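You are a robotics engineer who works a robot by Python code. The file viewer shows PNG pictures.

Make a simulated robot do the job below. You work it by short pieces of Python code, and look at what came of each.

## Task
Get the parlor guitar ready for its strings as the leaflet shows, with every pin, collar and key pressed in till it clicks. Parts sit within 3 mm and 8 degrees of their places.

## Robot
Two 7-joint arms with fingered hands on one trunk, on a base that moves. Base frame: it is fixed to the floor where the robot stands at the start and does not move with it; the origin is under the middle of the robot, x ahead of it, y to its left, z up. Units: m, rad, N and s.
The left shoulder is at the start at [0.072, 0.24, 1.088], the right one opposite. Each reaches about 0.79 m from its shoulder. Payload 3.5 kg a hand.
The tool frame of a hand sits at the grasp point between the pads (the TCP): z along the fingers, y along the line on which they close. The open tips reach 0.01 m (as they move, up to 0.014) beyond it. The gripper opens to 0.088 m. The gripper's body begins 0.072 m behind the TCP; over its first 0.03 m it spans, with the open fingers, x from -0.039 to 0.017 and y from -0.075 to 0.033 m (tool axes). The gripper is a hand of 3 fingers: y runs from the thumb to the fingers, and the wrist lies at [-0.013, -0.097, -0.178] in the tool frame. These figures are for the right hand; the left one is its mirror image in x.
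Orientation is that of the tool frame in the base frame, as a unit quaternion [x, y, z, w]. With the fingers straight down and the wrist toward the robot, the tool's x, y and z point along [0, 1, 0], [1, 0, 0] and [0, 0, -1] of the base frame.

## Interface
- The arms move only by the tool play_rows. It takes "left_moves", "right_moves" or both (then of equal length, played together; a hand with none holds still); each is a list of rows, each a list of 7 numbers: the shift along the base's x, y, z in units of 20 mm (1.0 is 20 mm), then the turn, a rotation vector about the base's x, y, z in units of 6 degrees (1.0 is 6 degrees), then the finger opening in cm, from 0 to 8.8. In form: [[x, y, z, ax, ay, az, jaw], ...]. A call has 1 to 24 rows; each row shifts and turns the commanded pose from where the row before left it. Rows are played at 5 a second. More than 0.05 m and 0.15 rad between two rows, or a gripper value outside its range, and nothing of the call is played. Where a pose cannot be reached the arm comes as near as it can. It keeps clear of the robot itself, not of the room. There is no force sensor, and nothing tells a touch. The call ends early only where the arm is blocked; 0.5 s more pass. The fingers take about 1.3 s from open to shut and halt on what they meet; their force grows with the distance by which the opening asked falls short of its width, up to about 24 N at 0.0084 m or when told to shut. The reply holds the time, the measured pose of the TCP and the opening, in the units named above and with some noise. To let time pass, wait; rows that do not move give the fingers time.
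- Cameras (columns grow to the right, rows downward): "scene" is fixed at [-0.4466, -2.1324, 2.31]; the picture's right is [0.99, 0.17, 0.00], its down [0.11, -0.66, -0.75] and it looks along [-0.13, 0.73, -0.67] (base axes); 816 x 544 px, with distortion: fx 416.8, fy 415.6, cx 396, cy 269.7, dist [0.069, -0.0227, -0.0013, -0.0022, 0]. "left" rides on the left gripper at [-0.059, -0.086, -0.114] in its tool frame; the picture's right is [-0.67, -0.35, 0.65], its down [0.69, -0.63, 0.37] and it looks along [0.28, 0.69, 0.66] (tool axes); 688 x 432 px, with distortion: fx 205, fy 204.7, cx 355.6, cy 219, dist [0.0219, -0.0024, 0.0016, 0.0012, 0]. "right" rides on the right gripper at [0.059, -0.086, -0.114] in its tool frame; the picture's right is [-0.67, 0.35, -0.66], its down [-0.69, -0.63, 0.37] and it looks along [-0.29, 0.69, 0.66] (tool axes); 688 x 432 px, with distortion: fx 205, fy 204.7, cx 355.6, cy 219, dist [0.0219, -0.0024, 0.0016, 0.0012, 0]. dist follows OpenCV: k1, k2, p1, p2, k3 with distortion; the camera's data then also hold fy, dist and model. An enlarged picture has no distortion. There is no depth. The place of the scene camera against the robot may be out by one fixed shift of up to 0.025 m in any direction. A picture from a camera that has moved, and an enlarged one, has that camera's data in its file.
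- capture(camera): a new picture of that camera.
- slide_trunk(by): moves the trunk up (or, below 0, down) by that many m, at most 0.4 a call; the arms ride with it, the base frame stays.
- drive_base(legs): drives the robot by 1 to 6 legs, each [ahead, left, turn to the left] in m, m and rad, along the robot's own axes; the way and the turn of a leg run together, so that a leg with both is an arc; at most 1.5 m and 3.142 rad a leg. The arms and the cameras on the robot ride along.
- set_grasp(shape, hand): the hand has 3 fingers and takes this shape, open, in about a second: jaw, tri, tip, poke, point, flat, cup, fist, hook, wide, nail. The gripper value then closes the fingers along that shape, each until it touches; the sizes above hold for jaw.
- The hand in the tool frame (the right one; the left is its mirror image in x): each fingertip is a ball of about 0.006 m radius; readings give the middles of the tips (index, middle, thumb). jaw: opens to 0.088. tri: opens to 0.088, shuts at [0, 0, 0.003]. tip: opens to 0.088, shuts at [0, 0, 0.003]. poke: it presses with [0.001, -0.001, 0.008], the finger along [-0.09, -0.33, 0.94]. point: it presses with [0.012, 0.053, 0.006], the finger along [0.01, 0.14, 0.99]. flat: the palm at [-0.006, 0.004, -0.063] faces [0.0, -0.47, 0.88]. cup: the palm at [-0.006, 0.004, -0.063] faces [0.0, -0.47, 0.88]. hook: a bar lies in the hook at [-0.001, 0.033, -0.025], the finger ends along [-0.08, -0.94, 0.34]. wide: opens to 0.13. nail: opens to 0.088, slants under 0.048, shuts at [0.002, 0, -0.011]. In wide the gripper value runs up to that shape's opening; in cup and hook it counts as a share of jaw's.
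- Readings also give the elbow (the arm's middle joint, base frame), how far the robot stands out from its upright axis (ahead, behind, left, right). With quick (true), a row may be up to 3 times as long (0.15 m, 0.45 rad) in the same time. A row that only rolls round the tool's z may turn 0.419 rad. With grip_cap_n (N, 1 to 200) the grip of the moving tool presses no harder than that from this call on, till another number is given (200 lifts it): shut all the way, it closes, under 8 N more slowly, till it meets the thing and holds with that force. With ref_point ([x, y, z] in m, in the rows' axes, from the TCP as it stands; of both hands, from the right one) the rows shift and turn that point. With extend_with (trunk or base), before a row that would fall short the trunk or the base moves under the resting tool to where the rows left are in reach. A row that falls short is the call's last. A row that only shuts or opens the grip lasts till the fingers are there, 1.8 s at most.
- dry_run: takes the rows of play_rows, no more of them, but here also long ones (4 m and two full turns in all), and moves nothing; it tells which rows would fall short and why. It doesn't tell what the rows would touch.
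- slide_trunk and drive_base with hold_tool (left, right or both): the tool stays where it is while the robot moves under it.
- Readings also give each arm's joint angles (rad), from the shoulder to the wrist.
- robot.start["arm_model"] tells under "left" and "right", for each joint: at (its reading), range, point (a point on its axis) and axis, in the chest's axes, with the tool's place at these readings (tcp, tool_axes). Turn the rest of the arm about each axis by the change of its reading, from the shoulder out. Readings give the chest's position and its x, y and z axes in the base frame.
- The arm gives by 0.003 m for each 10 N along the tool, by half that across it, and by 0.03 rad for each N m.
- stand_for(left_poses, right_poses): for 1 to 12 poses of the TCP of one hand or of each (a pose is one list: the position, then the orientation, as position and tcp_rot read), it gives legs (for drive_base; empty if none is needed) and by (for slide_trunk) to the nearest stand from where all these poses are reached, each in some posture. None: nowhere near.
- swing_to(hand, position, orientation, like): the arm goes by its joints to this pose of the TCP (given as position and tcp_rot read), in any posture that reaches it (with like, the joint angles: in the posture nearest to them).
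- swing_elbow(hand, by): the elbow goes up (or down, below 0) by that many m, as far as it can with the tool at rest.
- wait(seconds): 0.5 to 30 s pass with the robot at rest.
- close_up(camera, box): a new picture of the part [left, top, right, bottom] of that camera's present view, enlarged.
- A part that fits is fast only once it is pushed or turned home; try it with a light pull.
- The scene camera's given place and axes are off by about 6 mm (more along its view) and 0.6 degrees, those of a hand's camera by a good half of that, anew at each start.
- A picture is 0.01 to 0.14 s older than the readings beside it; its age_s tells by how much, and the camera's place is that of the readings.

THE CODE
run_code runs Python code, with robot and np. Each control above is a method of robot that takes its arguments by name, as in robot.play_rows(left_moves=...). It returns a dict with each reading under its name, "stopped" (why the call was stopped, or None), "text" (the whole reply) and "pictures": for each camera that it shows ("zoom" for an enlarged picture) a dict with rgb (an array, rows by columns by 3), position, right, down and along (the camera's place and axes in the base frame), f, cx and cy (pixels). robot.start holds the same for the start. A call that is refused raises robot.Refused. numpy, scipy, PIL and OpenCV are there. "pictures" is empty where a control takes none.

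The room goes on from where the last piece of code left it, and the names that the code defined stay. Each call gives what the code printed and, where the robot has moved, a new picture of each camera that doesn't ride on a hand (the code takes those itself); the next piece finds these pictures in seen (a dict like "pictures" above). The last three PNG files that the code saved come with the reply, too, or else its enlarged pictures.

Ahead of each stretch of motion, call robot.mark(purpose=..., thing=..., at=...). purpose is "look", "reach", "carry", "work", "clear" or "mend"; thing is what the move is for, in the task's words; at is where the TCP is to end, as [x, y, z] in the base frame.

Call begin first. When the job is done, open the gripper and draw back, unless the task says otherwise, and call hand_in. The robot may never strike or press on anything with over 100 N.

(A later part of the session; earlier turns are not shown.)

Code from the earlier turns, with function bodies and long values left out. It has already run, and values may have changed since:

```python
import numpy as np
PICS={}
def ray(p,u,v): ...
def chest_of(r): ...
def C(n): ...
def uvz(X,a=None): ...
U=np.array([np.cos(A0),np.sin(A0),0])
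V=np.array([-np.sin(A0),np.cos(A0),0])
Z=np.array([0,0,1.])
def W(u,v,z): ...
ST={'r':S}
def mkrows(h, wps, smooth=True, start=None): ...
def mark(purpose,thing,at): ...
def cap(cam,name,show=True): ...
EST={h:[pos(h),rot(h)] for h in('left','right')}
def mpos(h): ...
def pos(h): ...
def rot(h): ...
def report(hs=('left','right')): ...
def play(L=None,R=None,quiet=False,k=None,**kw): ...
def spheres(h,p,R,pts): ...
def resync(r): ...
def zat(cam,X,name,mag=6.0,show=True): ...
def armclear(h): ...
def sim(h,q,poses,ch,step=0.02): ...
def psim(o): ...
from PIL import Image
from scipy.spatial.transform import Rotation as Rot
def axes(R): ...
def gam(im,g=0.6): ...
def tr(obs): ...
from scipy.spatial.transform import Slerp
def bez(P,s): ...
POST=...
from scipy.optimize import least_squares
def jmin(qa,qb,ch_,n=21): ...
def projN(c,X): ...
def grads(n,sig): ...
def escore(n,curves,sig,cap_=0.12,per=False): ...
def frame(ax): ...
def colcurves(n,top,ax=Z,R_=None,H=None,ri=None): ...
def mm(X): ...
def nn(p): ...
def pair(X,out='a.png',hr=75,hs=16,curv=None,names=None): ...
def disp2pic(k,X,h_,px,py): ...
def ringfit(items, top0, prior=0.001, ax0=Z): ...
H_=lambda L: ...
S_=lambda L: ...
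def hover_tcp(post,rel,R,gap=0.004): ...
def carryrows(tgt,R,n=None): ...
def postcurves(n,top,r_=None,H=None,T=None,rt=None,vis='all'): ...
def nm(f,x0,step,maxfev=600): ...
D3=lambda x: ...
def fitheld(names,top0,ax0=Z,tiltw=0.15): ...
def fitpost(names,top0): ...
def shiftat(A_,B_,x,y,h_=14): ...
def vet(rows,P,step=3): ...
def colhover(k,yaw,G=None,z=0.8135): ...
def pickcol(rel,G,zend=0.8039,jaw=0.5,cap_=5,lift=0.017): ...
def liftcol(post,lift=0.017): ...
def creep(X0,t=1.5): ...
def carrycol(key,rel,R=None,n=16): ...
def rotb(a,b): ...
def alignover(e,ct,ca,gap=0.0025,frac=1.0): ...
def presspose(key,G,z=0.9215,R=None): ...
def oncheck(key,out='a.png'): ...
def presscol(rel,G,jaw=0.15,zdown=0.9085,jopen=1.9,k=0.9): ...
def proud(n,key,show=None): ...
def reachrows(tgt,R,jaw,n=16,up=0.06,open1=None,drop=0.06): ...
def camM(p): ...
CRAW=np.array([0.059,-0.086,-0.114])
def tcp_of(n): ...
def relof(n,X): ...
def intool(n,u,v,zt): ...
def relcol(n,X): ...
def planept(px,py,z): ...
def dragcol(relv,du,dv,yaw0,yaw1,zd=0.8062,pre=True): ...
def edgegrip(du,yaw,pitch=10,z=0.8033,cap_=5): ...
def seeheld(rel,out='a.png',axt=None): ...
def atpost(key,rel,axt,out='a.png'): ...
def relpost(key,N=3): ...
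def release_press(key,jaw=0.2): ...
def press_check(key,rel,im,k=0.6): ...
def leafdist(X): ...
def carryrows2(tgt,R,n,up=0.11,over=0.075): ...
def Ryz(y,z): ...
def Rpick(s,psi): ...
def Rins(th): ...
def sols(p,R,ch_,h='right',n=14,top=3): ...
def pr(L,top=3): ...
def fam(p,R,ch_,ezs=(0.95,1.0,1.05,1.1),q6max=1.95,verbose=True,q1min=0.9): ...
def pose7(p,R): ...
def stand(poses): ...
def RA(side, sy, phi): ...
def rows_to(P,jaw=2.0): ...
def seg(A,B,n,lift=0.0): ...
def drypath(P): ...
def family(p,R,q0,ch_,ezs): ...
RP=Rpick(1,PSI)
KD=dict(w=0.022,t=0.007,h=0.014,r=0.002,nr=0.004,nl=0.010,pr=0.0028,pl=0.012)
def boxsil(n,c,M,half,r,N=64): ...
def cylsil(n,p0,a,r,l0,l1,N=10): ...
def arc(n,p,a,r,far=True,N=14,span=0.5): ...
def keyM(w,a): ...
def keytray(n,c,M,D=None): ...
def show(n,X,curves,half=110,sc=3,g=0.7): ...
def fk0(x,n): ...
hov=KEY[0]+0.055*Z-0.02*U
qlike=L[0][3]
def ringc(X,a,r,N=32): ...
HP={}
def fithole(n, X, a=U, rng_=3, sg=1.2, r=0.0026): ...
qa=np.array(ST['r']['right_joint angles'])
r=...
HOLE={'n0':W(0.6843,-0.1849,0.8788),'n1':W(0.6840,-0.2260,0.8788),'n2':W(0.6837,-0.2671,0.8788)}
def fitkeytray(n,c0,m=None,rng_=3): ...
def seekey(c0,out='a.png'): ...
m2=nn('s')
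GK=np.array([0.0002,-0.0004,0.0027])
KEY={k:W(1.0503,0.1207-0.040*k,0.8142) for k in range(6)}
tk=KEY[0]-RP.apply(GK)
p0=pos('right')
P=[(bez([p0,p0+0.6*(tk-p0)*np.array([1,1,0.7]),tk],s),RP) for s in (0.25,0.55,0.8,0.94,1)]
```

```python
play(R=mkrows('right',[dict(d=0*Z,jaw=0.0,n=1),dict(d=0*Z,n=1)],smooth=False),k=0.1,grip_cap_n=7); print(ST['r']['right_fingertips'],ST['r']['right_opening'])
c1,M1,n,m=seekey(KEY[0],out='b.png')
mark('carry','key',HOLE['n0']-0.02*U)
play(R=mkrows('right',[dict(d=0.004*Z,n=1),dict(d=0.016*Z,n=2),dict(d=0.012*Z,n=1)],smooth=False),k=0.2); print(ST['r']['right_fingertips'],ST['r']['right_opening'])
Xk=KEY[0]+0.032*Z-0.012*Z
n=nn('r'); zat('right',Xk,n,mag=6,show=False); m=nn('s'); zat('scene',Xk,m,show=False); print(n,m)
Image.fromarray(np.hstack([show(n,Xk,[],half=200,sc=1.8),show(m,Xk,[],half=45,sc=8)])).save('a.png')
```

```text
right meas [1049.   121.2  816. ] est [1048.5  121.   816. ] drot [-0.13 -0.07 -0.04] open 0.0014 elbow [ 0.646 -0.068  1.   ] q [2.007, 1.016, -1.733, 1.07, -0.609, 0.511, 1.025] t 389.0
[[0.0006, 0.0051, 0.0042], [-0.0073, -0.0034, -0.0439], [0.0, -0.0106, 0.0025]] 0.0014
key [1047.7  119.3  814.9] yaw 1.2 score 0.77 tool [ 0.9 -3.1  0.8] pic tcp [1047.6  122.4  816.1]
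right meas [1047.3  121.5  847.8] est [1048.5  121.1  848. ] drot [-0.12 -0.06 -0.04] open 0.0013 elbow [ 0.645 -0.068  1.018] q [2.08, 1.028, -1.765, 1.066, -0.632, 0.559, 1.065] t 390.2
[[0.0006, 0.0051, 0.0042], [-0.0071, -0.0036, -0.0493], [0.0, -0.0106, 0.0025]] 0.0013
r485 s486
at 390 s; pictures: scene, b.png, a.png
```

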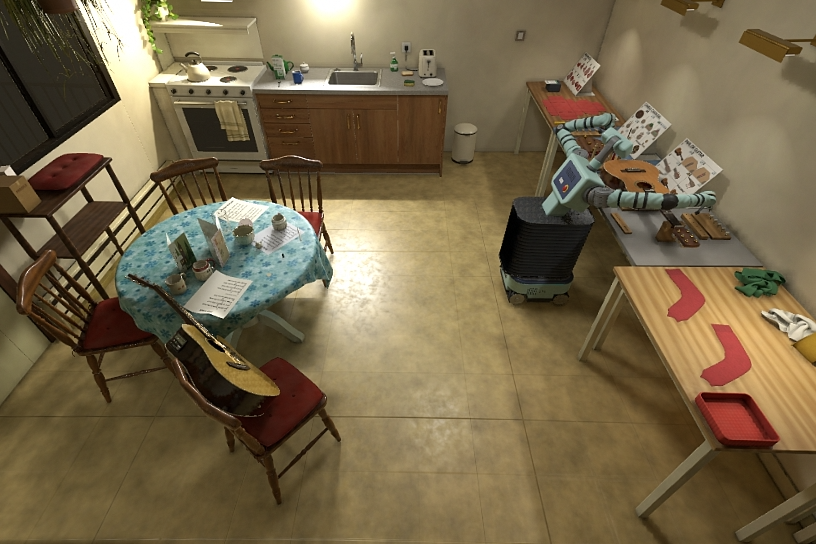

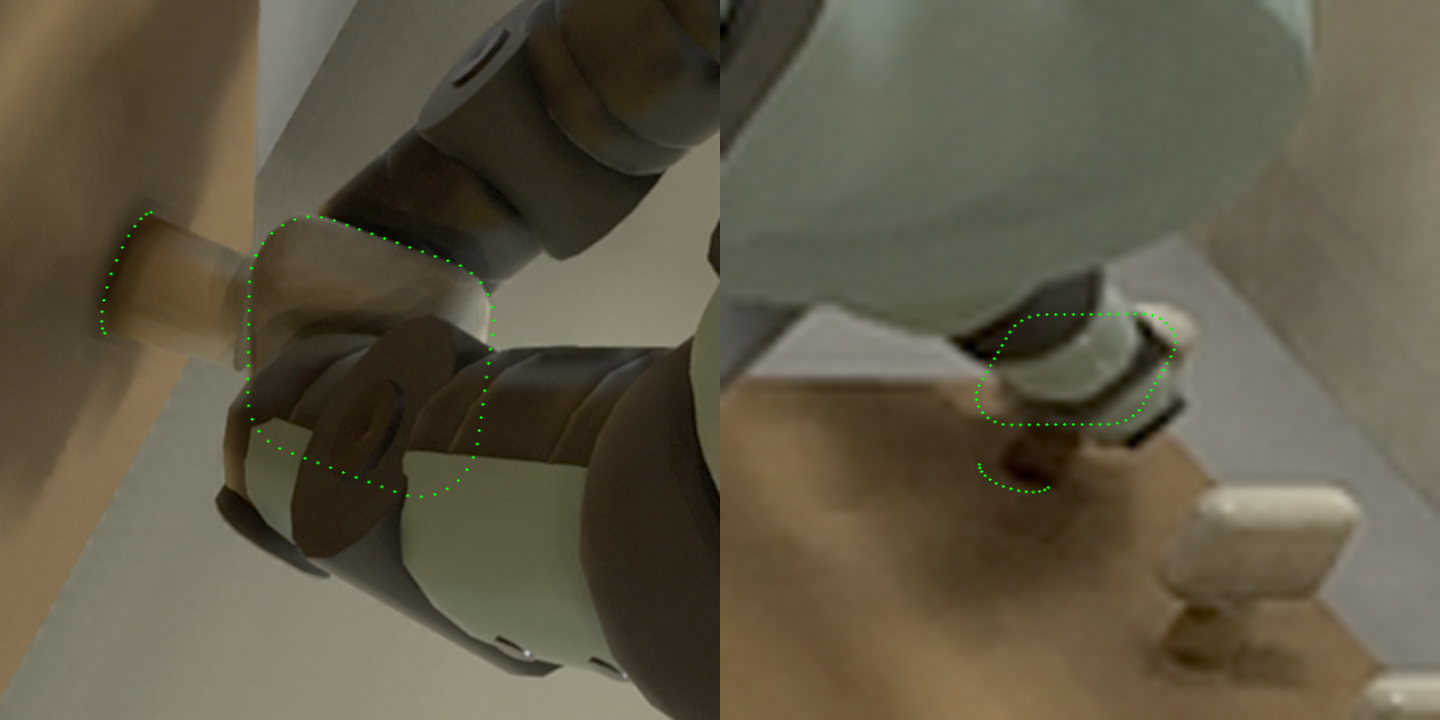

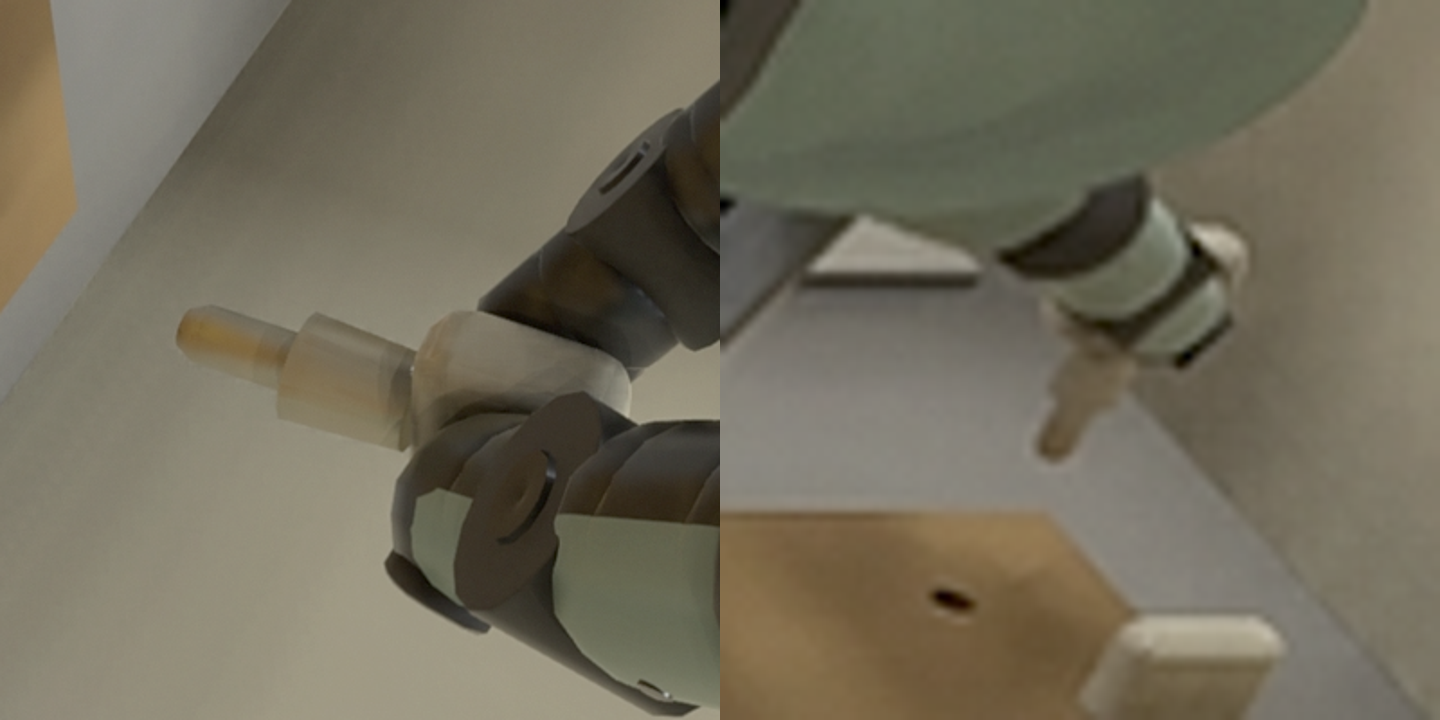

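```python
KD.update(nl=0.0095,pr=0.00225,pl=0.009,tl=0.002,tr=0.0013)
def keycurves(n,tip,M,D=None,button=True):
    # tip: centre of the peg's end; M columns: wide, thin, axis (toward the tip)
    D=KD if D is None else D; a=M[:,2]; sh=tip-D['pl']*a; c=sh-(D['nl']+D['h']/2)*a
    cv=[(P,1.5) for P in cylsil(n,tip,-a,D['pr'],D['tl'],D['pl']-0.0015,8)]
    cv+=[(P,1.2) for P in cylsil(n,sh,-a,D['nr'],0.0003,D['nl']-0.003,8)]
    o=np.array(C(n)['position']); s=np.cross(a,tip-o); s/=np.linalg.norm(s)
    for sg in (1,-1): cv.append((np.linspace(tip+sg*D['tr']*s,tip-D['tl']*a+sg*D['pr']*s,4),1.5))
    front=(o-tip)@a>0
    cv.append((arc(n,tip,a,D['tr'],far=bool(front),N=7,span=0.4),2)); cv.append((arc(n,sh,a,D['nr'],far=False,N=12,span=0.45),0.8))
    if button:
        B=boxsil(n,c,M,[D['w']/2,D['t']/2,D['h']/2],D['r']); p,Rt=tcp_of(n) if n.startswith('r') else (None,None)
        if p is not None:
            vis=(Rt.inv().apply(B-c)@np.array([0.69,0.63,-0.37]))>0.0005
            idx=np.where(vis)[0]
            for seg_ in np.split(idx,np.where(np.diff(idx)>1)[0]+1):
                if len(seg_)>3: cv.append((B[seg_],0.7))
    return cv
def kgeo(x,tip0,M0):
    return tip0+1e-3*(M0@x[:3]),Rot.from_rotvec(M0@x[3:6]*0.03).as_matrix()@M0
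n,m='r485','s486'
ua=projN(C(n),Xk); ub=projN(C(m),Xk)
pa=np.array([int(ua[0])-200,int(ua[1])-200])+(np.array([179,329])+.5)/1.8-.5; pb=np.array([int(ub[0])-45,int(ub[1])-45])+(np.array([330,457])+.5)/8-.5
tip0,e=tr([(n,*pa),(m,*pb)]); print(mm(tip0),e,np.round(relof(n,tip0)*1000,1))
M0=keyM(U,-Z)
def Dx(x): return dict(KD,nl=0.0095+x[6]*1e-3,pr=0.00225+x[7]*3e-4,pl=0.009+x[8]*1e-3,tl=0.002+x[9]*5e-4,tr=0.0013+x[10]*3e-4,nr=0.004+x[11]*3e-4)
x=np.zeros(15)
for sg in (2.5,1.3):
    def f(x):
        t,M=kgeo(x,tip0,M0); return -(escore(n,keycurves(n,t,M,Dx(x)),sg,0.12)+0.4*escore(m,keycurves(m,t+1e-3*x[12:15],M,Dx(x),button=False),0.9,0.3))+0.002*x[5]**2+0.01*(x[12:15]**2).sum()
    x,s=nm(f,x,[.4]*15,maxfev=3000)
t,M=kgeo(x,tip0,M0); print(np.round(x,2),s,{k:round(v*1000,2) for k,v in Dx(x).items()}); print(mm(t),np.round(uvz(M[:,2]),3),np.round(uvz(M[:,0]),3),np.round(relof(n,t)*1000,1))
Image.fromarray(np.hstack([show(n,Xk,keycurves(n,t,M,Dx(x)),half=160,sc=2.25),show(m,Xk,keycurves(m,t,M,Dx(x),button=False),half=24,sc=15)])).save('a.png')
```

```text
[1050.6  118.5  821.4] [np.float64(0.51), np.float64(0.51)] [19.  -2.4 19.5]
[-0.57  0.34  0.2  -0.68  0.36  0.8  -0.49 -0.47  0.24 -0.36 -2.82 -0.95  0.04  0.27  0.51] 1.165157798399274 {'w': 19.5, 't': 7.6, 'h': 15.0, 'r': 3.6, 'nr': np.float64(3.72), 'nl': np.float64(9.01), 'pr': np.float64(2.11), 'pl': np.float64(9.24), 'tl': np.float64(1.82), 'tr': np.float64(0.45)}
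[1050.   118.2  821.2] [ 0.011 -0.02  -1.   ] [ 1.    -0.024  0.011] [19.6 -2.7 19.2]
at 390 s; pictures: a.png
```

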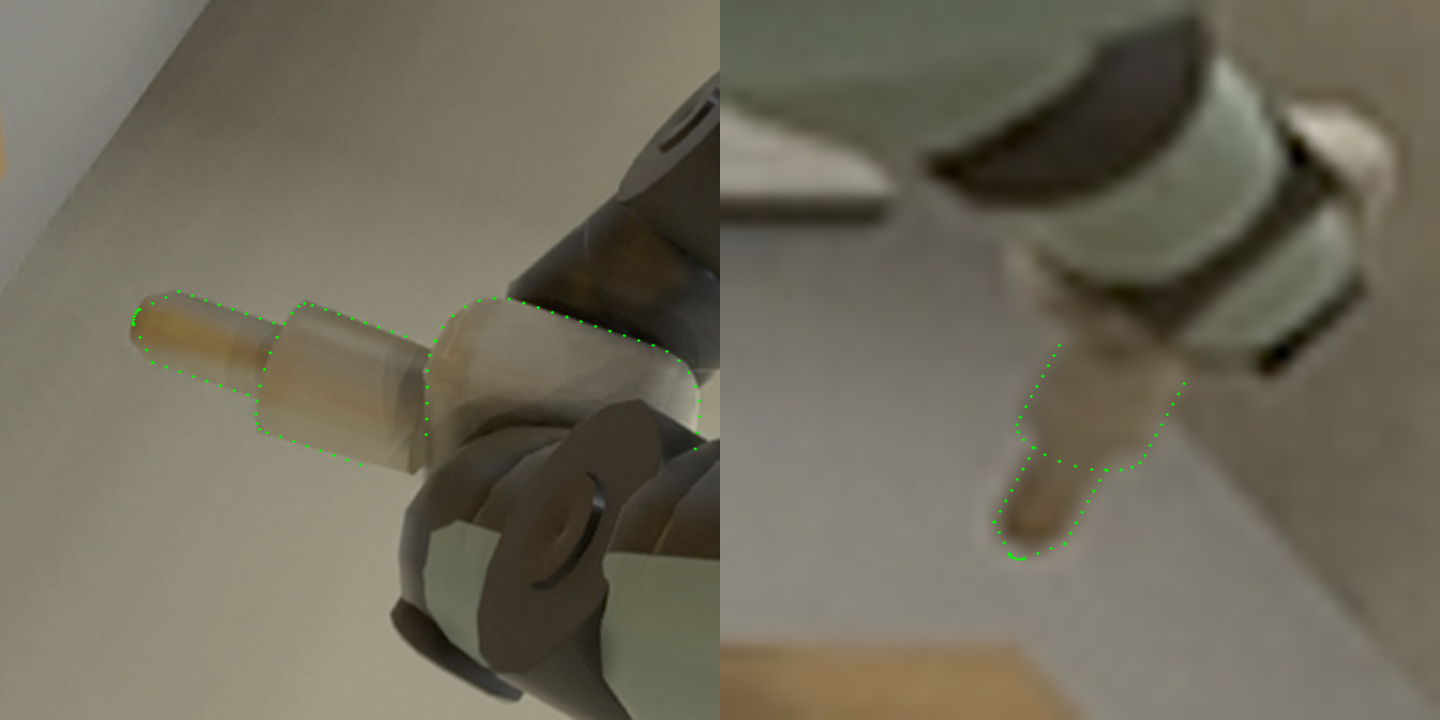

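```python
KD.update(nr=0.00375,nl=0.009,pr=0.0021,pl=0.009,tl=0.0018,tr=0.0011)
def tool_key(n,t,M):
    p,Rt=tcp_of(n); return Rt.inv().apply(t-p),Rt.inv().as_matrix()@M
tipT,MT=tool_key('r485',t,M); print(np.round(tipT*1000,1),np.round(MT,3))
HV=(POST['n0']+POST['f0']-POST['n2']-POST['f2']); HV[2]=0; HV/=np.linalg.norm(HV); HU=np.cross(HV,Z)
def insR(MT,side):
    a=side*HU; thin=MT[:,1]*np.sign(MT[1,1])   # thin direction toward tool +y, goes down
    Mt=np.c_[np.cross(thin,MT[:,2]),thin,MT[:,2]]; Mw=np.c_[np.cross(-Z,a),-Z,a]
    return Rot.from_matrix(Mw@Mt.T)
def inspose(key,tipT,MT,gap):
    side=1 if key[0]=='n' else -1; R=insR(MT,side); return HOLE[key]-side*gap*HU-R.apply(tipT),R
def curve(ctrl,Ra,Rb,n,r0=0.05,r1=0.9,ease=0.7):
    tt=np.linspace(0,1,201); pts=np.array([bez(ctrl,s) for s in tt]); L=np.r_[0,np.cumsum(np.linalg.norm(np.diff(pts,axis=0),axis=1))]
    s0=np.linspace(0,1,n+1)[1:]; s1=s0*s0*(3-2*s0)*ease+s0*(1-ease); ss=np.interp(s1*L[-1],L,tt)
    sl_=Slerp([0,1],Rot.concatenate([Ra,Rb]))
    return [(bez(ctrl,s),sl_(float(np.clip((w-r0)/(r1-r0),0,1)))) for s,w in zip(ss,s0)]
def prow(P,jaw=None): return mkrows('right',[dict(p=p,R=R_,n=1,**({} if jaw is None else {'jaw':jaw})) for p,R_ in P],smooth=False)
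_sph=spheres
def spheres(h,p,R,pts):
    S_=_sph(h,p,R,pts)
    if h=='right': S_+=[(p+R@np.array(c),r_,nm_) for c,r_,nm_ in [((0,0.040,-0.065),0.016,'mcp'),((-0.004,0.032,-0.028),0.012,'pip')]]
    return S_
tg,Rg=inspose('n0',tipT,MT,0.008); print(mm(tg),axes(Rg),np.degrees((Rg*rot('right').inv()).magnitude()))
p0=pos('right')
ctrl=[p0,p0+0.16*Z-0.03*U,W(0.72,-0.16,1.12),tg+0.16*Z-0.07*U-0.04*V,tg+0.02*Z-0.02*U,tg]
P=curve(ctrl,rot('right'),Rg,24,0.0,0.92); rows=prow(P)
print(np.array([mm(p) for p,_ in P])[1::2]); ok=vet(rows,P,2)
```

```text
[19.6 -2.7 19.2] [[-0.651 -0.     0.759]
 [-0.023 -1.    -0.02 ]
 [ 0.758 -0.03   0.651]]
[ 648.9 -186.5  876.7] [[ 0.753 -0.658 -0.   ]
 [-0.02  -0.023 -1.   ]
 [ 0.657  0.753 -0.03 ]] 119.42764232701312
[[1040.6  118.3  873.6]
 [1020.   104.7  909.8]
 [ 985.4   78.4  947.2]
 [ 939.5   41.8  980.7]
 [ 885.4   -1.7 1007.4]
 [ 826.2  -48.9 1025.1]
 [ 765.   -96.4 1031.4]
 [ 706.  -140.6 1022.5]
 [ 656.9 -175.3  992.7]
 [ 633.4 -190.6  943.8]
 [ 636.8 -189.5  900.4]
 [ 648.9 -186.5  876.7]]
  err   0.1 clr   39 mcp/leaf       margin 0.80 minq6 0.57 q [ 2.11  1.07 -1.75  1.11 -0.69  0.6   0.93] elbow [ 0.64 -0.07  1.03]
  err   0.0 clr   48 mcp/leaf       margin 0.79 minq6 0.61 q [ 2.18  1.17 -1.75  1.23 -0.77  0.64  0.81] elbow [ 0.62 -0.1   1.05]
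  err   0.0 clr   77 pip/leaf       margin 0.71 minq6 0.66 q [ 2.26  1.33 -1.76  1.39 -0.85  0.71  0.68] elbow [ 0.59 -0.13  1.06]
  err   0.0 clr  109 mcp/body0      margin 0.63 minq6 0.73 q [ 2.33  1.52 -1.75  1.54 -0.93  0.82  0.51] elbow [ 0.54 -0.17  1.07]
  err   0.0 clr   89 mcp/neck       margin 0.57 minq6 0.86 q [ 2.4   1.74 -1.72  1.67 -1.    0.99  0.28] elbow [ 0.48 -0.2   1.06]
  err   0.0 clr   81 mcp/neck       margin 0.52 minq6 1.03 q [ 2.45  1.95 -1.69  1.75 -1.07  1.2   0.01] elbow [ 0.43 -0.22  1.04]
  err   0.0 clr   77 mcp/head       margin 0.41 minq6 1.25 q [ 2.48  2.15 -1.64  1.79 -1.14  1.43 -0.32] elbow [ 0.37 -0.23  1.02]
  err   0.0 clr   64 mcp/head       margin 0.23 minq6 1.48 q [ 2.47  2.34 -1.6   1.79 -1.2   1.65 -0.69] elbow [ 0.32 -0.22  0.99]
  err   0.0 clr   58 pip/head       margin 0.07 minq6 1.68 q [ 2.43  2.49 -1.62  1.79 -1.26  1.78 -1.08] elbow [ 0.28 -0.21  0.97]
  err  10.6 clr   58 pip/head       margin 0.00 minq6 1.75 q [ 2.4   2.57 -1.74  1.8  -1.26  1.75 -1.41] elbow [ 0.26 -0.21  0.96]
  err  11.7 clr   51 pip/head       margin 0.00 minq6 1.57 q [ 2.29  2.57 -1.85  1.82 -1.15  1.57 -1.68] elbow [ 0.26 -0.2   0.97]
  err   3.1 clr   40 mcp/table      margin 0.00 minq6 1.48 q [ 2.3   2.56 -1.93  1.82 -1.12  1.48 -1.69] elbow [ 0.26 -0.2   0.97]
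  err   0.0 clr   40 mcp/table      margin 0.00 minq6 1.48 q [ 2.3   2.56 -1.93  1.82 -1.12  1.48 -1.69] elbow [ 0.26 -0.2   0.97]
max step 39.11554265723075 5.4088606126364995
every row is in reach
at 390 s; pictures: scene
```

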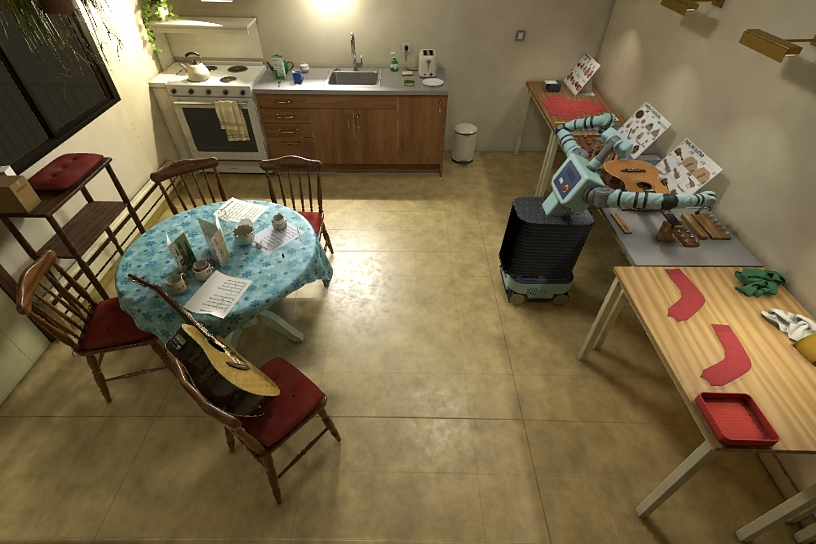

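```python
def nearpath(key,tipT,MT,gap=0.007,n=24):
    tg,Rg=inspose(key,tipT,MT,gap); p0=pos('right')
    ctrl=[p0,p0+0.13*Z-0.03*U,W(0.76,uvz(tg)[1]+0.01,1.09),tg+0.15*Z-0.025*U-0.035*V,tg+0.035*Z-0.008*U-0.006*V,tg]
    return tg,Rg,curve(ctrl,rot('right'),Rg,n,0.0,0.88)
tg,Rg,P=nearpath('n0',tipT,MT); rows=prow(P)
print(np.array([mm(p+R_.apply(tipT)) for p,R_ in P])[13:]); ok=vet(rows,P,2)
```

```text
[[ 811.5 -113.  1003.3]
 [ 784.3 -134.2 1004.3]
 [ 757.7 -153.5 1001.5]
 [ 732.2 -170.2  994.2]
 [ 709.4 -183.2  981.5]
 [ 691.4 -191.1  963.6]
 [ 679.8 -193.4  942.6]
 [ 674.6 -191.6  922.2]
 [ 673.9 -189.2  903.6]
 [ 675.3 -186.7  889. ]
 [ 677.3 -184.8  878.8]]
  err   0.1 clr   39 mcp/leaf       margin 0.81 minq6 0.57 q [ 2.11  1.07 -1.75  1.12 -0.7   0.59  0.92] elbow [ 0.64 -0.08  1.03]
  err   0.0 clr   50 mcp/leaf       margin 0.80 minq6 0.61 q [ 2.16  1.18 -1.74  1.24 -0.77  0.64  0.78] elbow [ 0.62 -0.1   1.04]
  err   0.0 clr   82 pip/leaf       margin 0.75 minq6 0.65 q [ 2.22  1.34 -1.74  1.39 -0.84  0.71  0.63] elbow [ 0.59 -0.13  1.06]
  err   0.0 clr  103 fore/head      margin 0.70 minq6 0.73 q [ 2.27  1.53 -1.72  1.53 -0.91  0.82  0.42] elbow [ 0.54 -0.17  1.06]
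  err   0.0 clr   79 mcp/neck       margin 0.66 minq6 0.85 q [ 2.31  1.72 -1.69  1.63 -0.96  0.97  0.17] elbow [ 0.49 -0.2   1.06]
  err   0.0 clr   62 mcp/neck       margin 0.63 minq6 1.01 q [ 2.34  1.92 -1.66  1.7  -1.01  1.16 -0.12] elbow [ 0.43 -0.22  1.04]
  err   0.0 clr   53 mcp/head       margin 0.46 minq6 1.20 q [ 2.36  2.11 -1.63  1.73 -1.06  1.36 -0.45] elbow [ 0.38 -0.23  1.03]
  err   0.0 clr   41 mcp/head       margin 0.29 minq6 1.41 q [ 2.36  2.27 -1.62  1.73 -1.12  1.55 -0.82] elbow [ 0.33 -0.23  1.01]
  err   0.0 clr   34 pip/head       margin 0.15 minq6 1.58 q [ 2.34  2.42 -1.65  1.73 -1.17  1.68 -1.19] elbow [ 0.29 -0.22  0.99]
  err   0.0 clr   32 pip/head       margin 0.04 minq6 1.68 q [ 2.34  2.52 -1.75  1.76 -1.2   1.68 -1.51] elbow [ 0.27 -0.21  0.97]
  err   1.0 clr   45 pip/head       margin 0.00 minq6 1.59 q [ 2.36  2.57 -1.87  1.8  -1.2   1.59 -1.66] elbow [ 0.26 -0.21  0.96]
  err   1.8 clr   40 mcp/table      margin 0.00 minq6 1.51 q [ 2.36  2.57 -1.95  1.82 -1.17  1.51 -1.67] elbow [ 0.26 -0.21  0.96]
  err   1.0 clr   40 mcp/table      margin 0.00 minq6 1.50 q [ 2.35  2.57 -1.95  1.82 -1.16  1.5  -1.67] elbow [ 0.26 -0.21  0.96]
max step 36.9137986936675 5.654717913210898
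every row is in reach
at 390 s; pictures: scene
```

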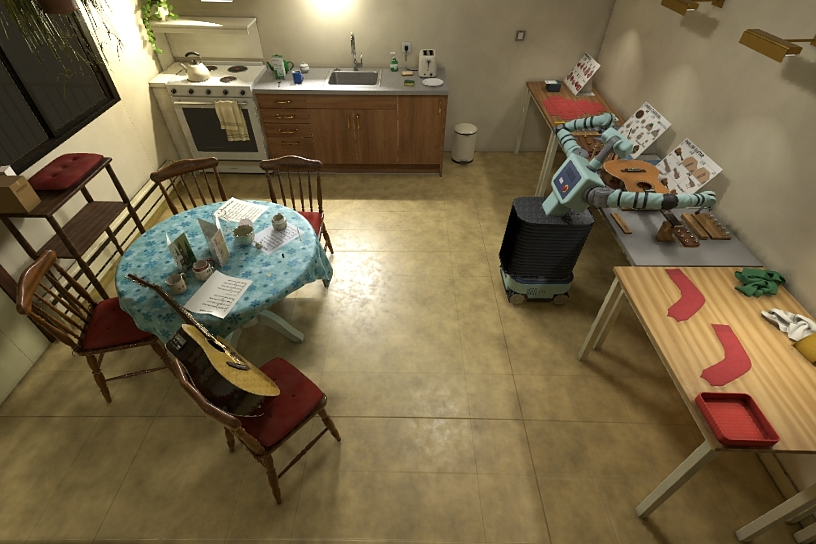

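```python
tg,Rg,P=nearpath('n0',tipT,MT,gap=0.008); rows=prow(P)
mark('carry','key',tg)
r=play(R=rows); print(r['stopped'],ST['r']['right_opening'],armclear('right'),mm(np.array(ST['r']['chest position'])))
def fitkeyheld(n,m,tipT,MT,wm=0.4,lat=0.01):
    p,Rt=tcp_of(n); tip0=p+Rt.apply(tipT); M0=Rt.as_matrix()@MT
    x=np.zeros(9)
    for sg in (3.0,1.3):
        def f(x):
            t,M=kgeo(x,tip0,M0); s=escore(n,keycurves(n,t,M),sg,0.12)
            if m: s+=wm*escore(m,keycurves(m,t+1e-3*x[6:9],M,button=False),0.9,0.3)
            return -s+0.002*(x[3:6]**2).sum()+lat*(x[6:9]**2).sum()+0.002*(x[:3]**2).sum()
        x,s=nm(f,x,[.4]*9,maxfev=1200)
    t,M=kgeo(x,tip0,M0); return t,M,s,x
def athole(key,tipT,MT,out='a.png',scene=True):
    X=HOLE[key]-(1 if key[0]=='n' else -1)*0.010*HU
    n=nn('r'); zat('right',X,n,mag=6,show=False); m=nn('s'); zat('scene',X,m,show=False)
    t,M,s,x=fitkeyheld(n,m if scene else None,tipT,MT)
    print('tip',mm(t),'axis',np.round(uvz(M[:,2]),3),'wide',np.round(uvz(M[:,0]),3),'score',round(s,2),'tool',np.round(relof(n,t)*1000,1),'scene shift',np.round(x[6:9],1))
    hc=[(ringc(HOLE[key],HU,0.0026),1)]
    Image.fromarray(np.hstack([show(n,X,keycurves(n,t,M)+hc,half=180,sc=2),show(m,X,keycurves(m,t,M,button=False)+hc,half=30,sc=12)])).save(out)
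    return t,M,n,m
t,M,n,m=athole('n0',tipT,MT)
```

```text
right meas [ 648.5 -186.7  876.1] est [ 648.9 -186.5  876.7] drot [ 0.14 -0.18 -0.15] open 0.0012 elbow [ 0.254 -0.203  0.975] q [2.279, 2.559, -1.93, 1.819, -1.101, 1.468, -1.702] t 395.6
None 0.0012 (np.float64(0.04156061751367525), 'mcp/table') [319.1 301.4 954.4]
tip [ 676.8 -186.2  881.1] axis [ 0.998 -0.019  0.056] wide [0.018 1.    0.017] score 1.23 tool [19.5 -4.1 19.6] scene shift [ 0.2 -0.6 -0.7]
at 396 s; pictures: scene, a.png
```

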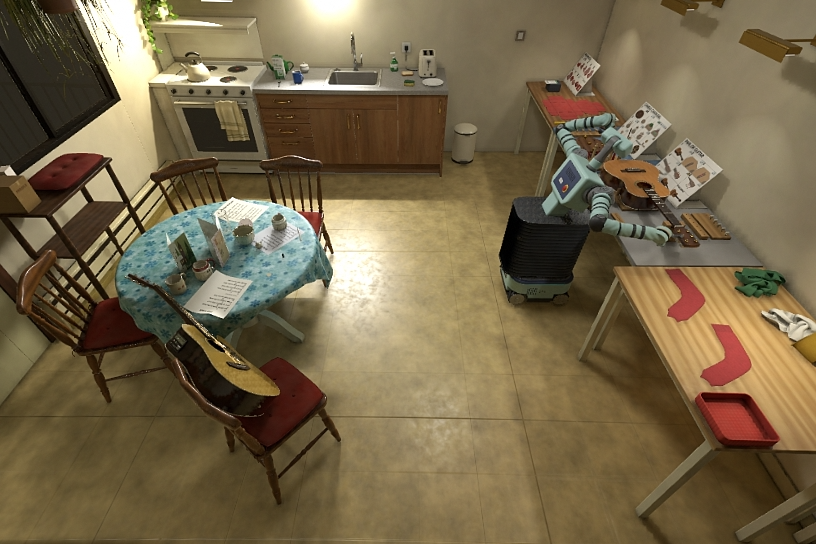

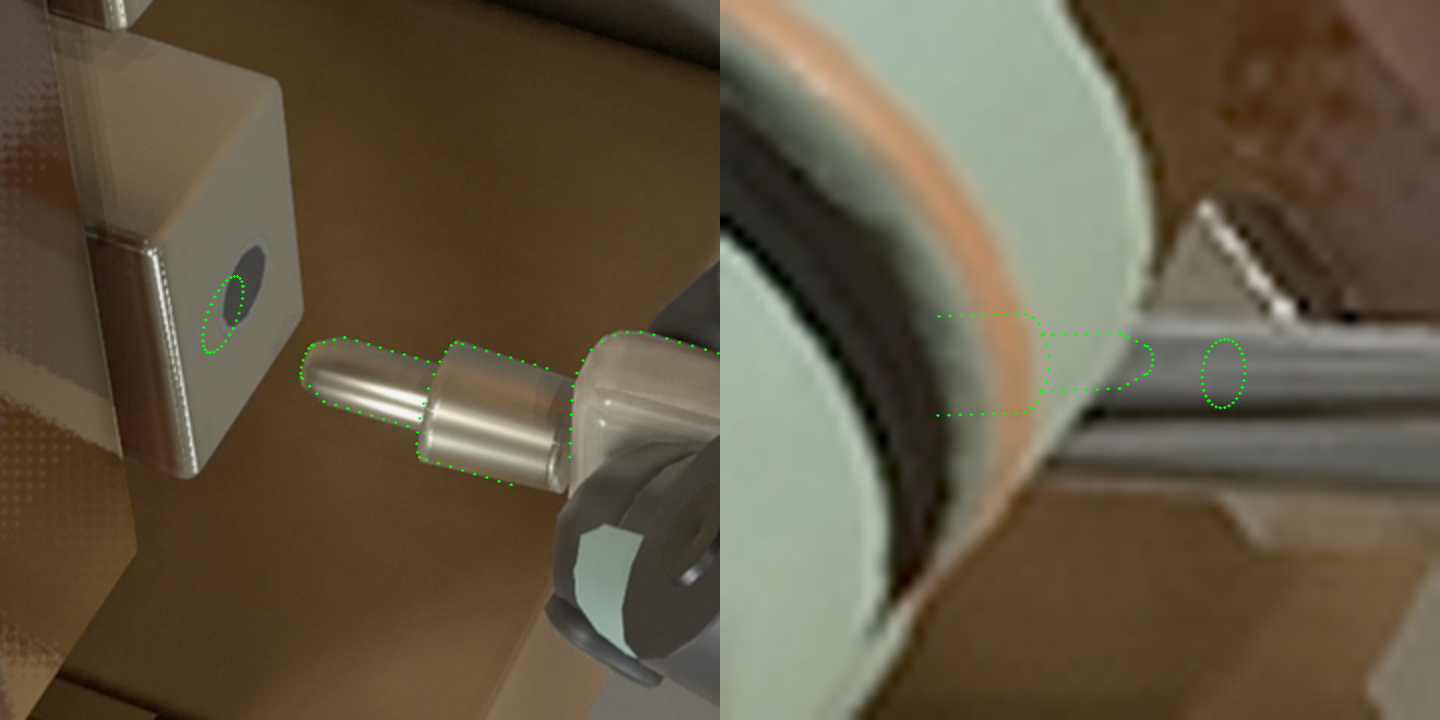

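```python
print(n,m); print(CRAW)
def toolcurves(n,tipT,MT):
    p,Rt=tcp_of(n); return keycurves(n,p+Rt.apply(tipT),Rt.as_matrix()@MT)
p,Rt=tcp_of(n); im1=show(n,p+Rt.apply(tipT-0.013*MT[:,2]),toolcurves(n,tipT,MT),half=150,sc=2.4)
p,Rt=tcp_of('r485'); im0=show('r485',p+Rt.apply(tipT-0.013*MT[:,2]),toolcurves('r485',tipT,MT),half=150,sc=2.4)
Image.fromarray(np.hstack([im0,im1])).save('a.png')
w=nn('r'); cap('right',w); Image.fromarray(gam(PICS[w]['rgb'],0.7)).resize((1376,864),Image.LANCZOS).save('b.png'); print(w, ST['r']['right_fingertips'])
```

```text
r487 s488
[ 0.059 -0.086 -0.114]
r489 [[0.0008, 0.0056, 0.0036], [-0.0072, -0.0028, -0.0496], [0.0, -0.0106, 0.0025]]
at 396 s; pictures: a.png, r489.png, b.png
```

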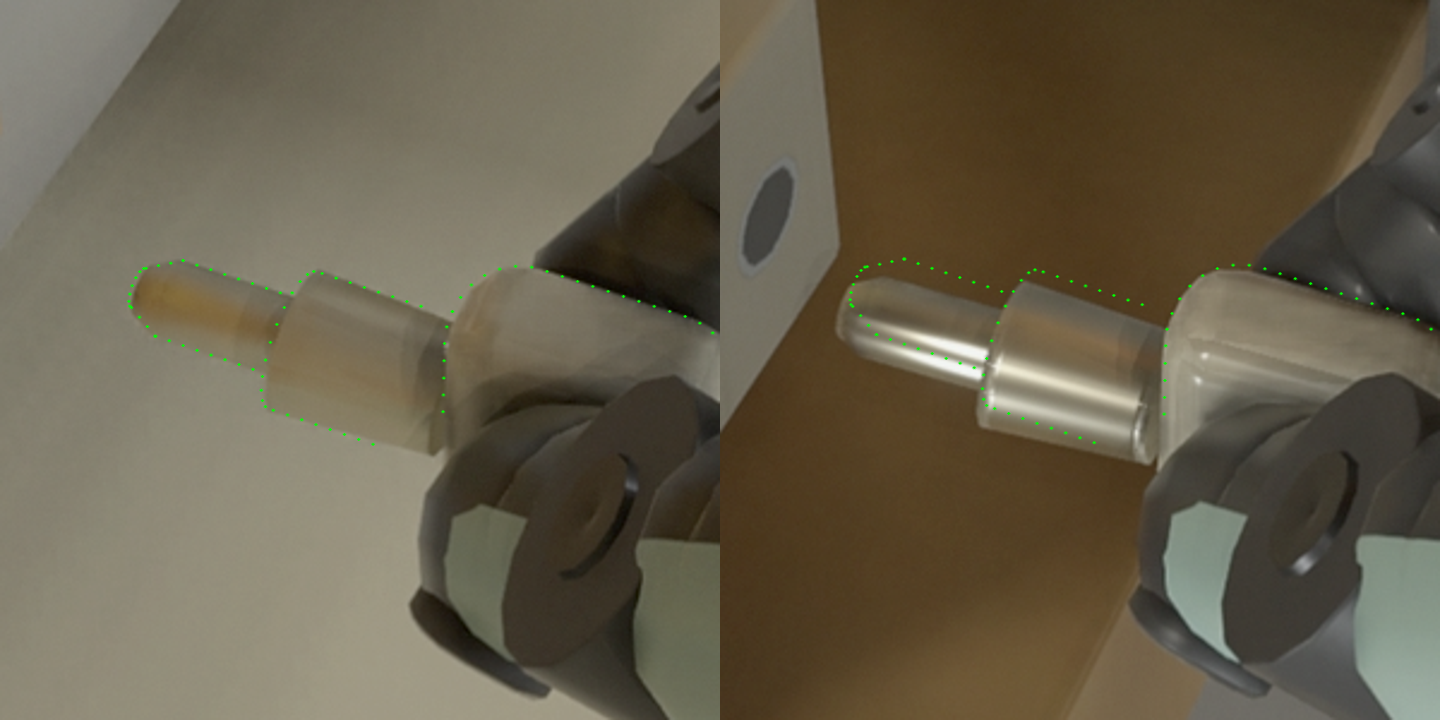

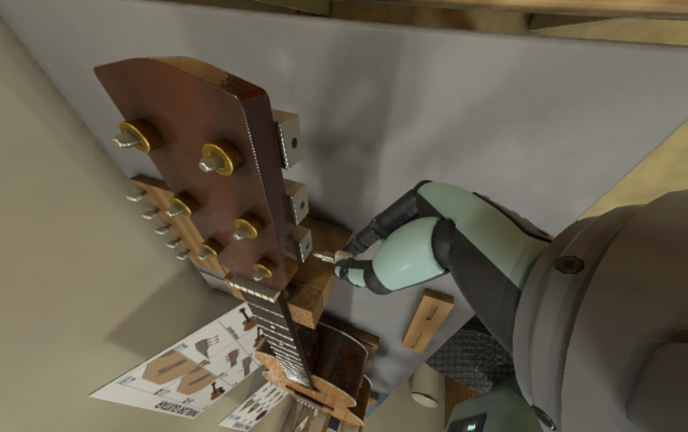

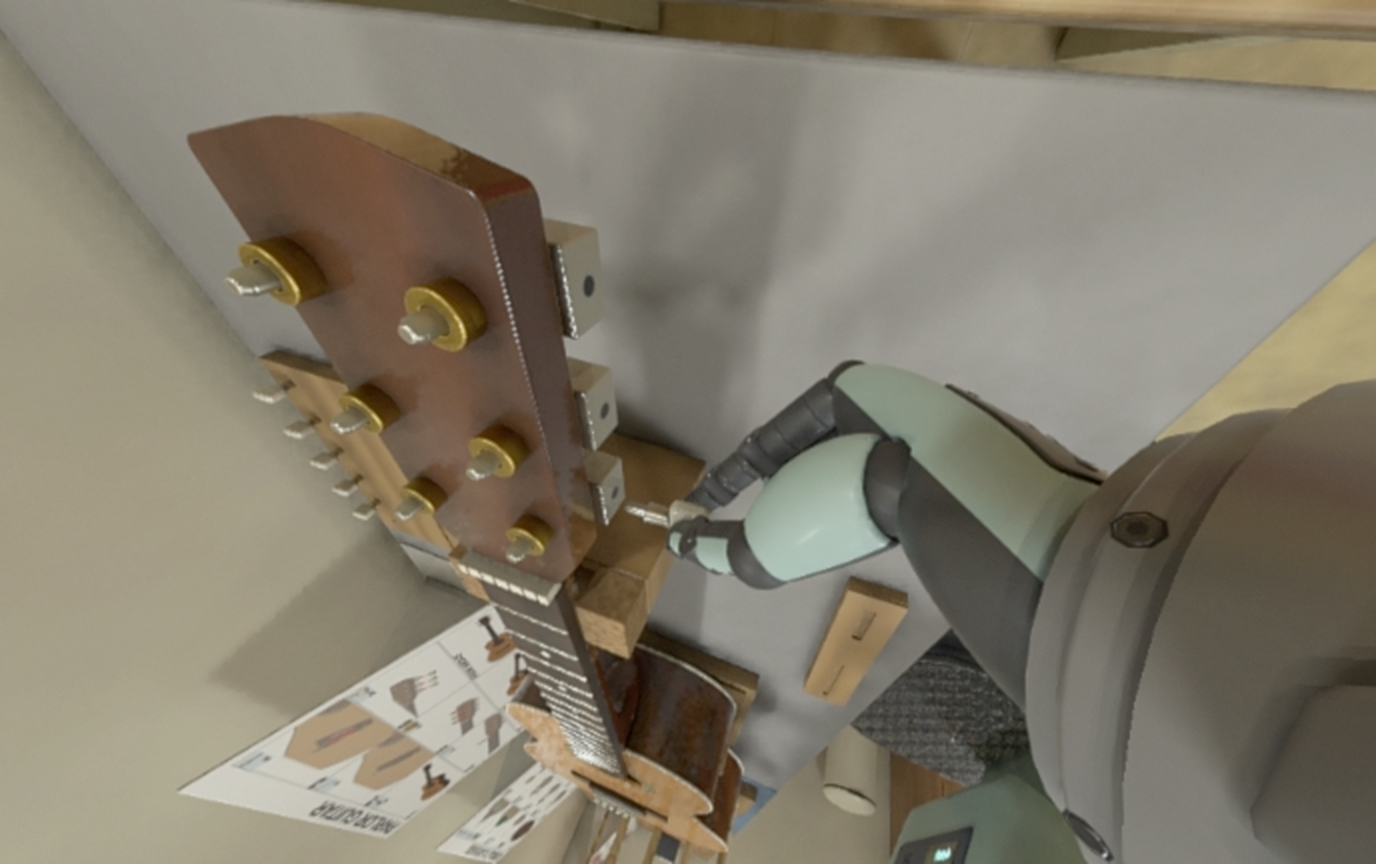

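```python
HC=np.mean([POST[k] for k in POST],axis=0)
def hs(a,b,c): return HC+1e-3*(a*HU+b*HV+c*Z)
print({k:np.round([1000*(POST[k]-HC)@e for e in (HU,HV,Z)],2) for k in POST}); print({k:np.round([1000*(HOLE[k]-HC)@e for e in (HU,HV,Z)],2) for k in HOLE})
HPAR=dict(pu=22.95,pv=41.1,hu=39.65,hz=-37.9,hr=2.6)
def mpost(k,H=None):
    H=HPAR if H is None else H; return hs((-1 if k[0]=='n' else 1)*H['pu'],(1-int(k[1]))*H['pv'],0)
def mhole(k,H=None):
    H=HPAR if H is None else H; return hs((-1 if k[0]=='n' else 1)*H['hu'],(1-int(k[1]))*H['pv'],H['hz'])
def lm_hole(k):
    n=nn('r'); zat('right',mhole(k),n,mag=6,show=False)
    uv,Y,s=fithole(n,mhole(k),HU,rng_=4.2,sg=1.5,r=0.0025); return n,uv,Y,s
def lm_post(k,shift=0):
    n=nn('r'); X0=mpost(k)+shift; zat('right',X0-0.005*Z,n,mag=6,show=False)
    o=np.array(C(n)['position']); d=X0-o; d/=np.linalg.norm(d); e1,e2=frame(d)
    def cv(y):
        T=X0+1e-3*(y[0]*e1+y[1]*e2); cc=colcurves(n,T-0.0068*Z)
        return [cc[0],cc[1],cc[3],cc[4],(arc(n,T-0.0071*Z,Z,0.0069,far=False,N=24),0.7),(ringc(T,Z,0.0015,20),0.7)],T
    f=lambda y,sg:-escore(n,cv(y)[0],sg,0.35); g=np.arange(-2.4,2.5,0.6)
    st=min((f([a,b],3.0),a,b) for a in g for b in g); y,s=nm(lambda y:f(y,1.5),st[1:],[.3,.3]); T=cv(y)[1]
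    return n,projN(C(n),T),T,s,cv(y)[0]
def landmarks(holes,posts,out='b.png'):
    obs=[];ims=[];sh=[]
    for k in holes:
        n,uv,Y,s=lm_hole(k); obs.append(('h',k,n,uv,s)); sh.append(Y-mhole(k)); ims.append(show(n,Y,[(ringc(Y,HU,0.0025),1)],half=60,sc=3))
    for k in posts:
        n,uv,T,s,cv=lm_post(k,np.mean(sh,axis=0) if sh else 0); obs.append(('p',k,n,uv,s)); ims.append(show(n,T-0.006*Z,cv,half=180,sc=1))
    while len(ims)%4: ims.append(np.zeros_like(ims[0]))
    Image.fromarray(np.vstack([np.hstack(ims[i:i+4]) for i in range(0,len(ims),4)])).save(out)
    return obs
def pnp(obs,key,H=None,rp=0.004,verbose=True):
    X0=mhole(key,H)
    def mv(x,X): return X0+Rot.from_rotvec(x[3:6]*1e-3).apply(X-X0)+1e-3*x[:3]
    def f(x):
        r=[]
        for ty,k,n,uv,s in obs:
            X=mv(x,(mhole if ty=='h' else mpost)(k,H)); o,d=ray(C(n),*uv); e1,e2=frame(d)
            w=(1/0.08 if (ty=='h' and k==key) else 1/0.15 if ty=='h' else 1/0.25); r+=[w*1000*(X-o)@e1,w*1000*(X-o)@e2]
        return np.r_[r,x[:3]/3.0,x[3:6]*1e-3/rp]
    s=least_squares(f,np.zeros(6)); cov=np.linalg.inv(s.jac.T@s.jac)
    if verbose: print('hole shift',mm(s.x[:3]*1e-3),'rot mrad',np.round(uvz(s.x[3:]),1),'res',np.round(s.fun[:-6],1),'sd',np.round(np.sqrt(np.diag(cov))[:3],2))
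    return X0+1e-3*s.x[:3],Rot.from_rotvec(s.x[3:6]*1e-3)
obs=landmarks(['n0','n1','n2'],['n0','n1','n2','f0','f1','f2']); print([round(o[4],2) for o in obs])
Hh,Rh=pnp(obs,'n0'); print('hole - tip',mm(Hh-t)); OBS0=obs
```

```text
{'n0': array([-23.  ,  41.04,   0.  ]), 'n1': array([-22.95,   0.04,   0.  ]), 'n2': array([-22.9 , -40.96,   0.  ]), 'f0': array([23.  , 41.13,  0.  ]), 'f1': array([22.95, -0.07,  0.  ]), 'f2': array([ 22.9 , -41.17,   0.  ])}
{'n0': array([-39.7,  41.2, -37.9]), 'n1': array([-39.65,   0.1 , -37.9 ]), 'n2': array([-39.6 , -41.01, -37.9 ])}
[np.float64(0.37), np.float64(0.4), np.float64(0.36), np.float64(0.47), np.float64(0.47), np.float64(0.45), np.float64(0.43), np.float64(0.42), np.float64(0.45)]
hole shift [-5.  -4.   1.6] rot mrad [ 0.8 29.2 17.4] res [-8.  -5.8  6.9  5.9  3.4 -5.2  0.5  9.  -1.1  4.  -2.2 -1.9  2.5  6.6  1.5  2.5  0.5 -1.7] sd [0.1  0.17 0.13]
hole - tip [ 2.5 -2.8 -0.7]
at 396 s; pictures: b.png
```

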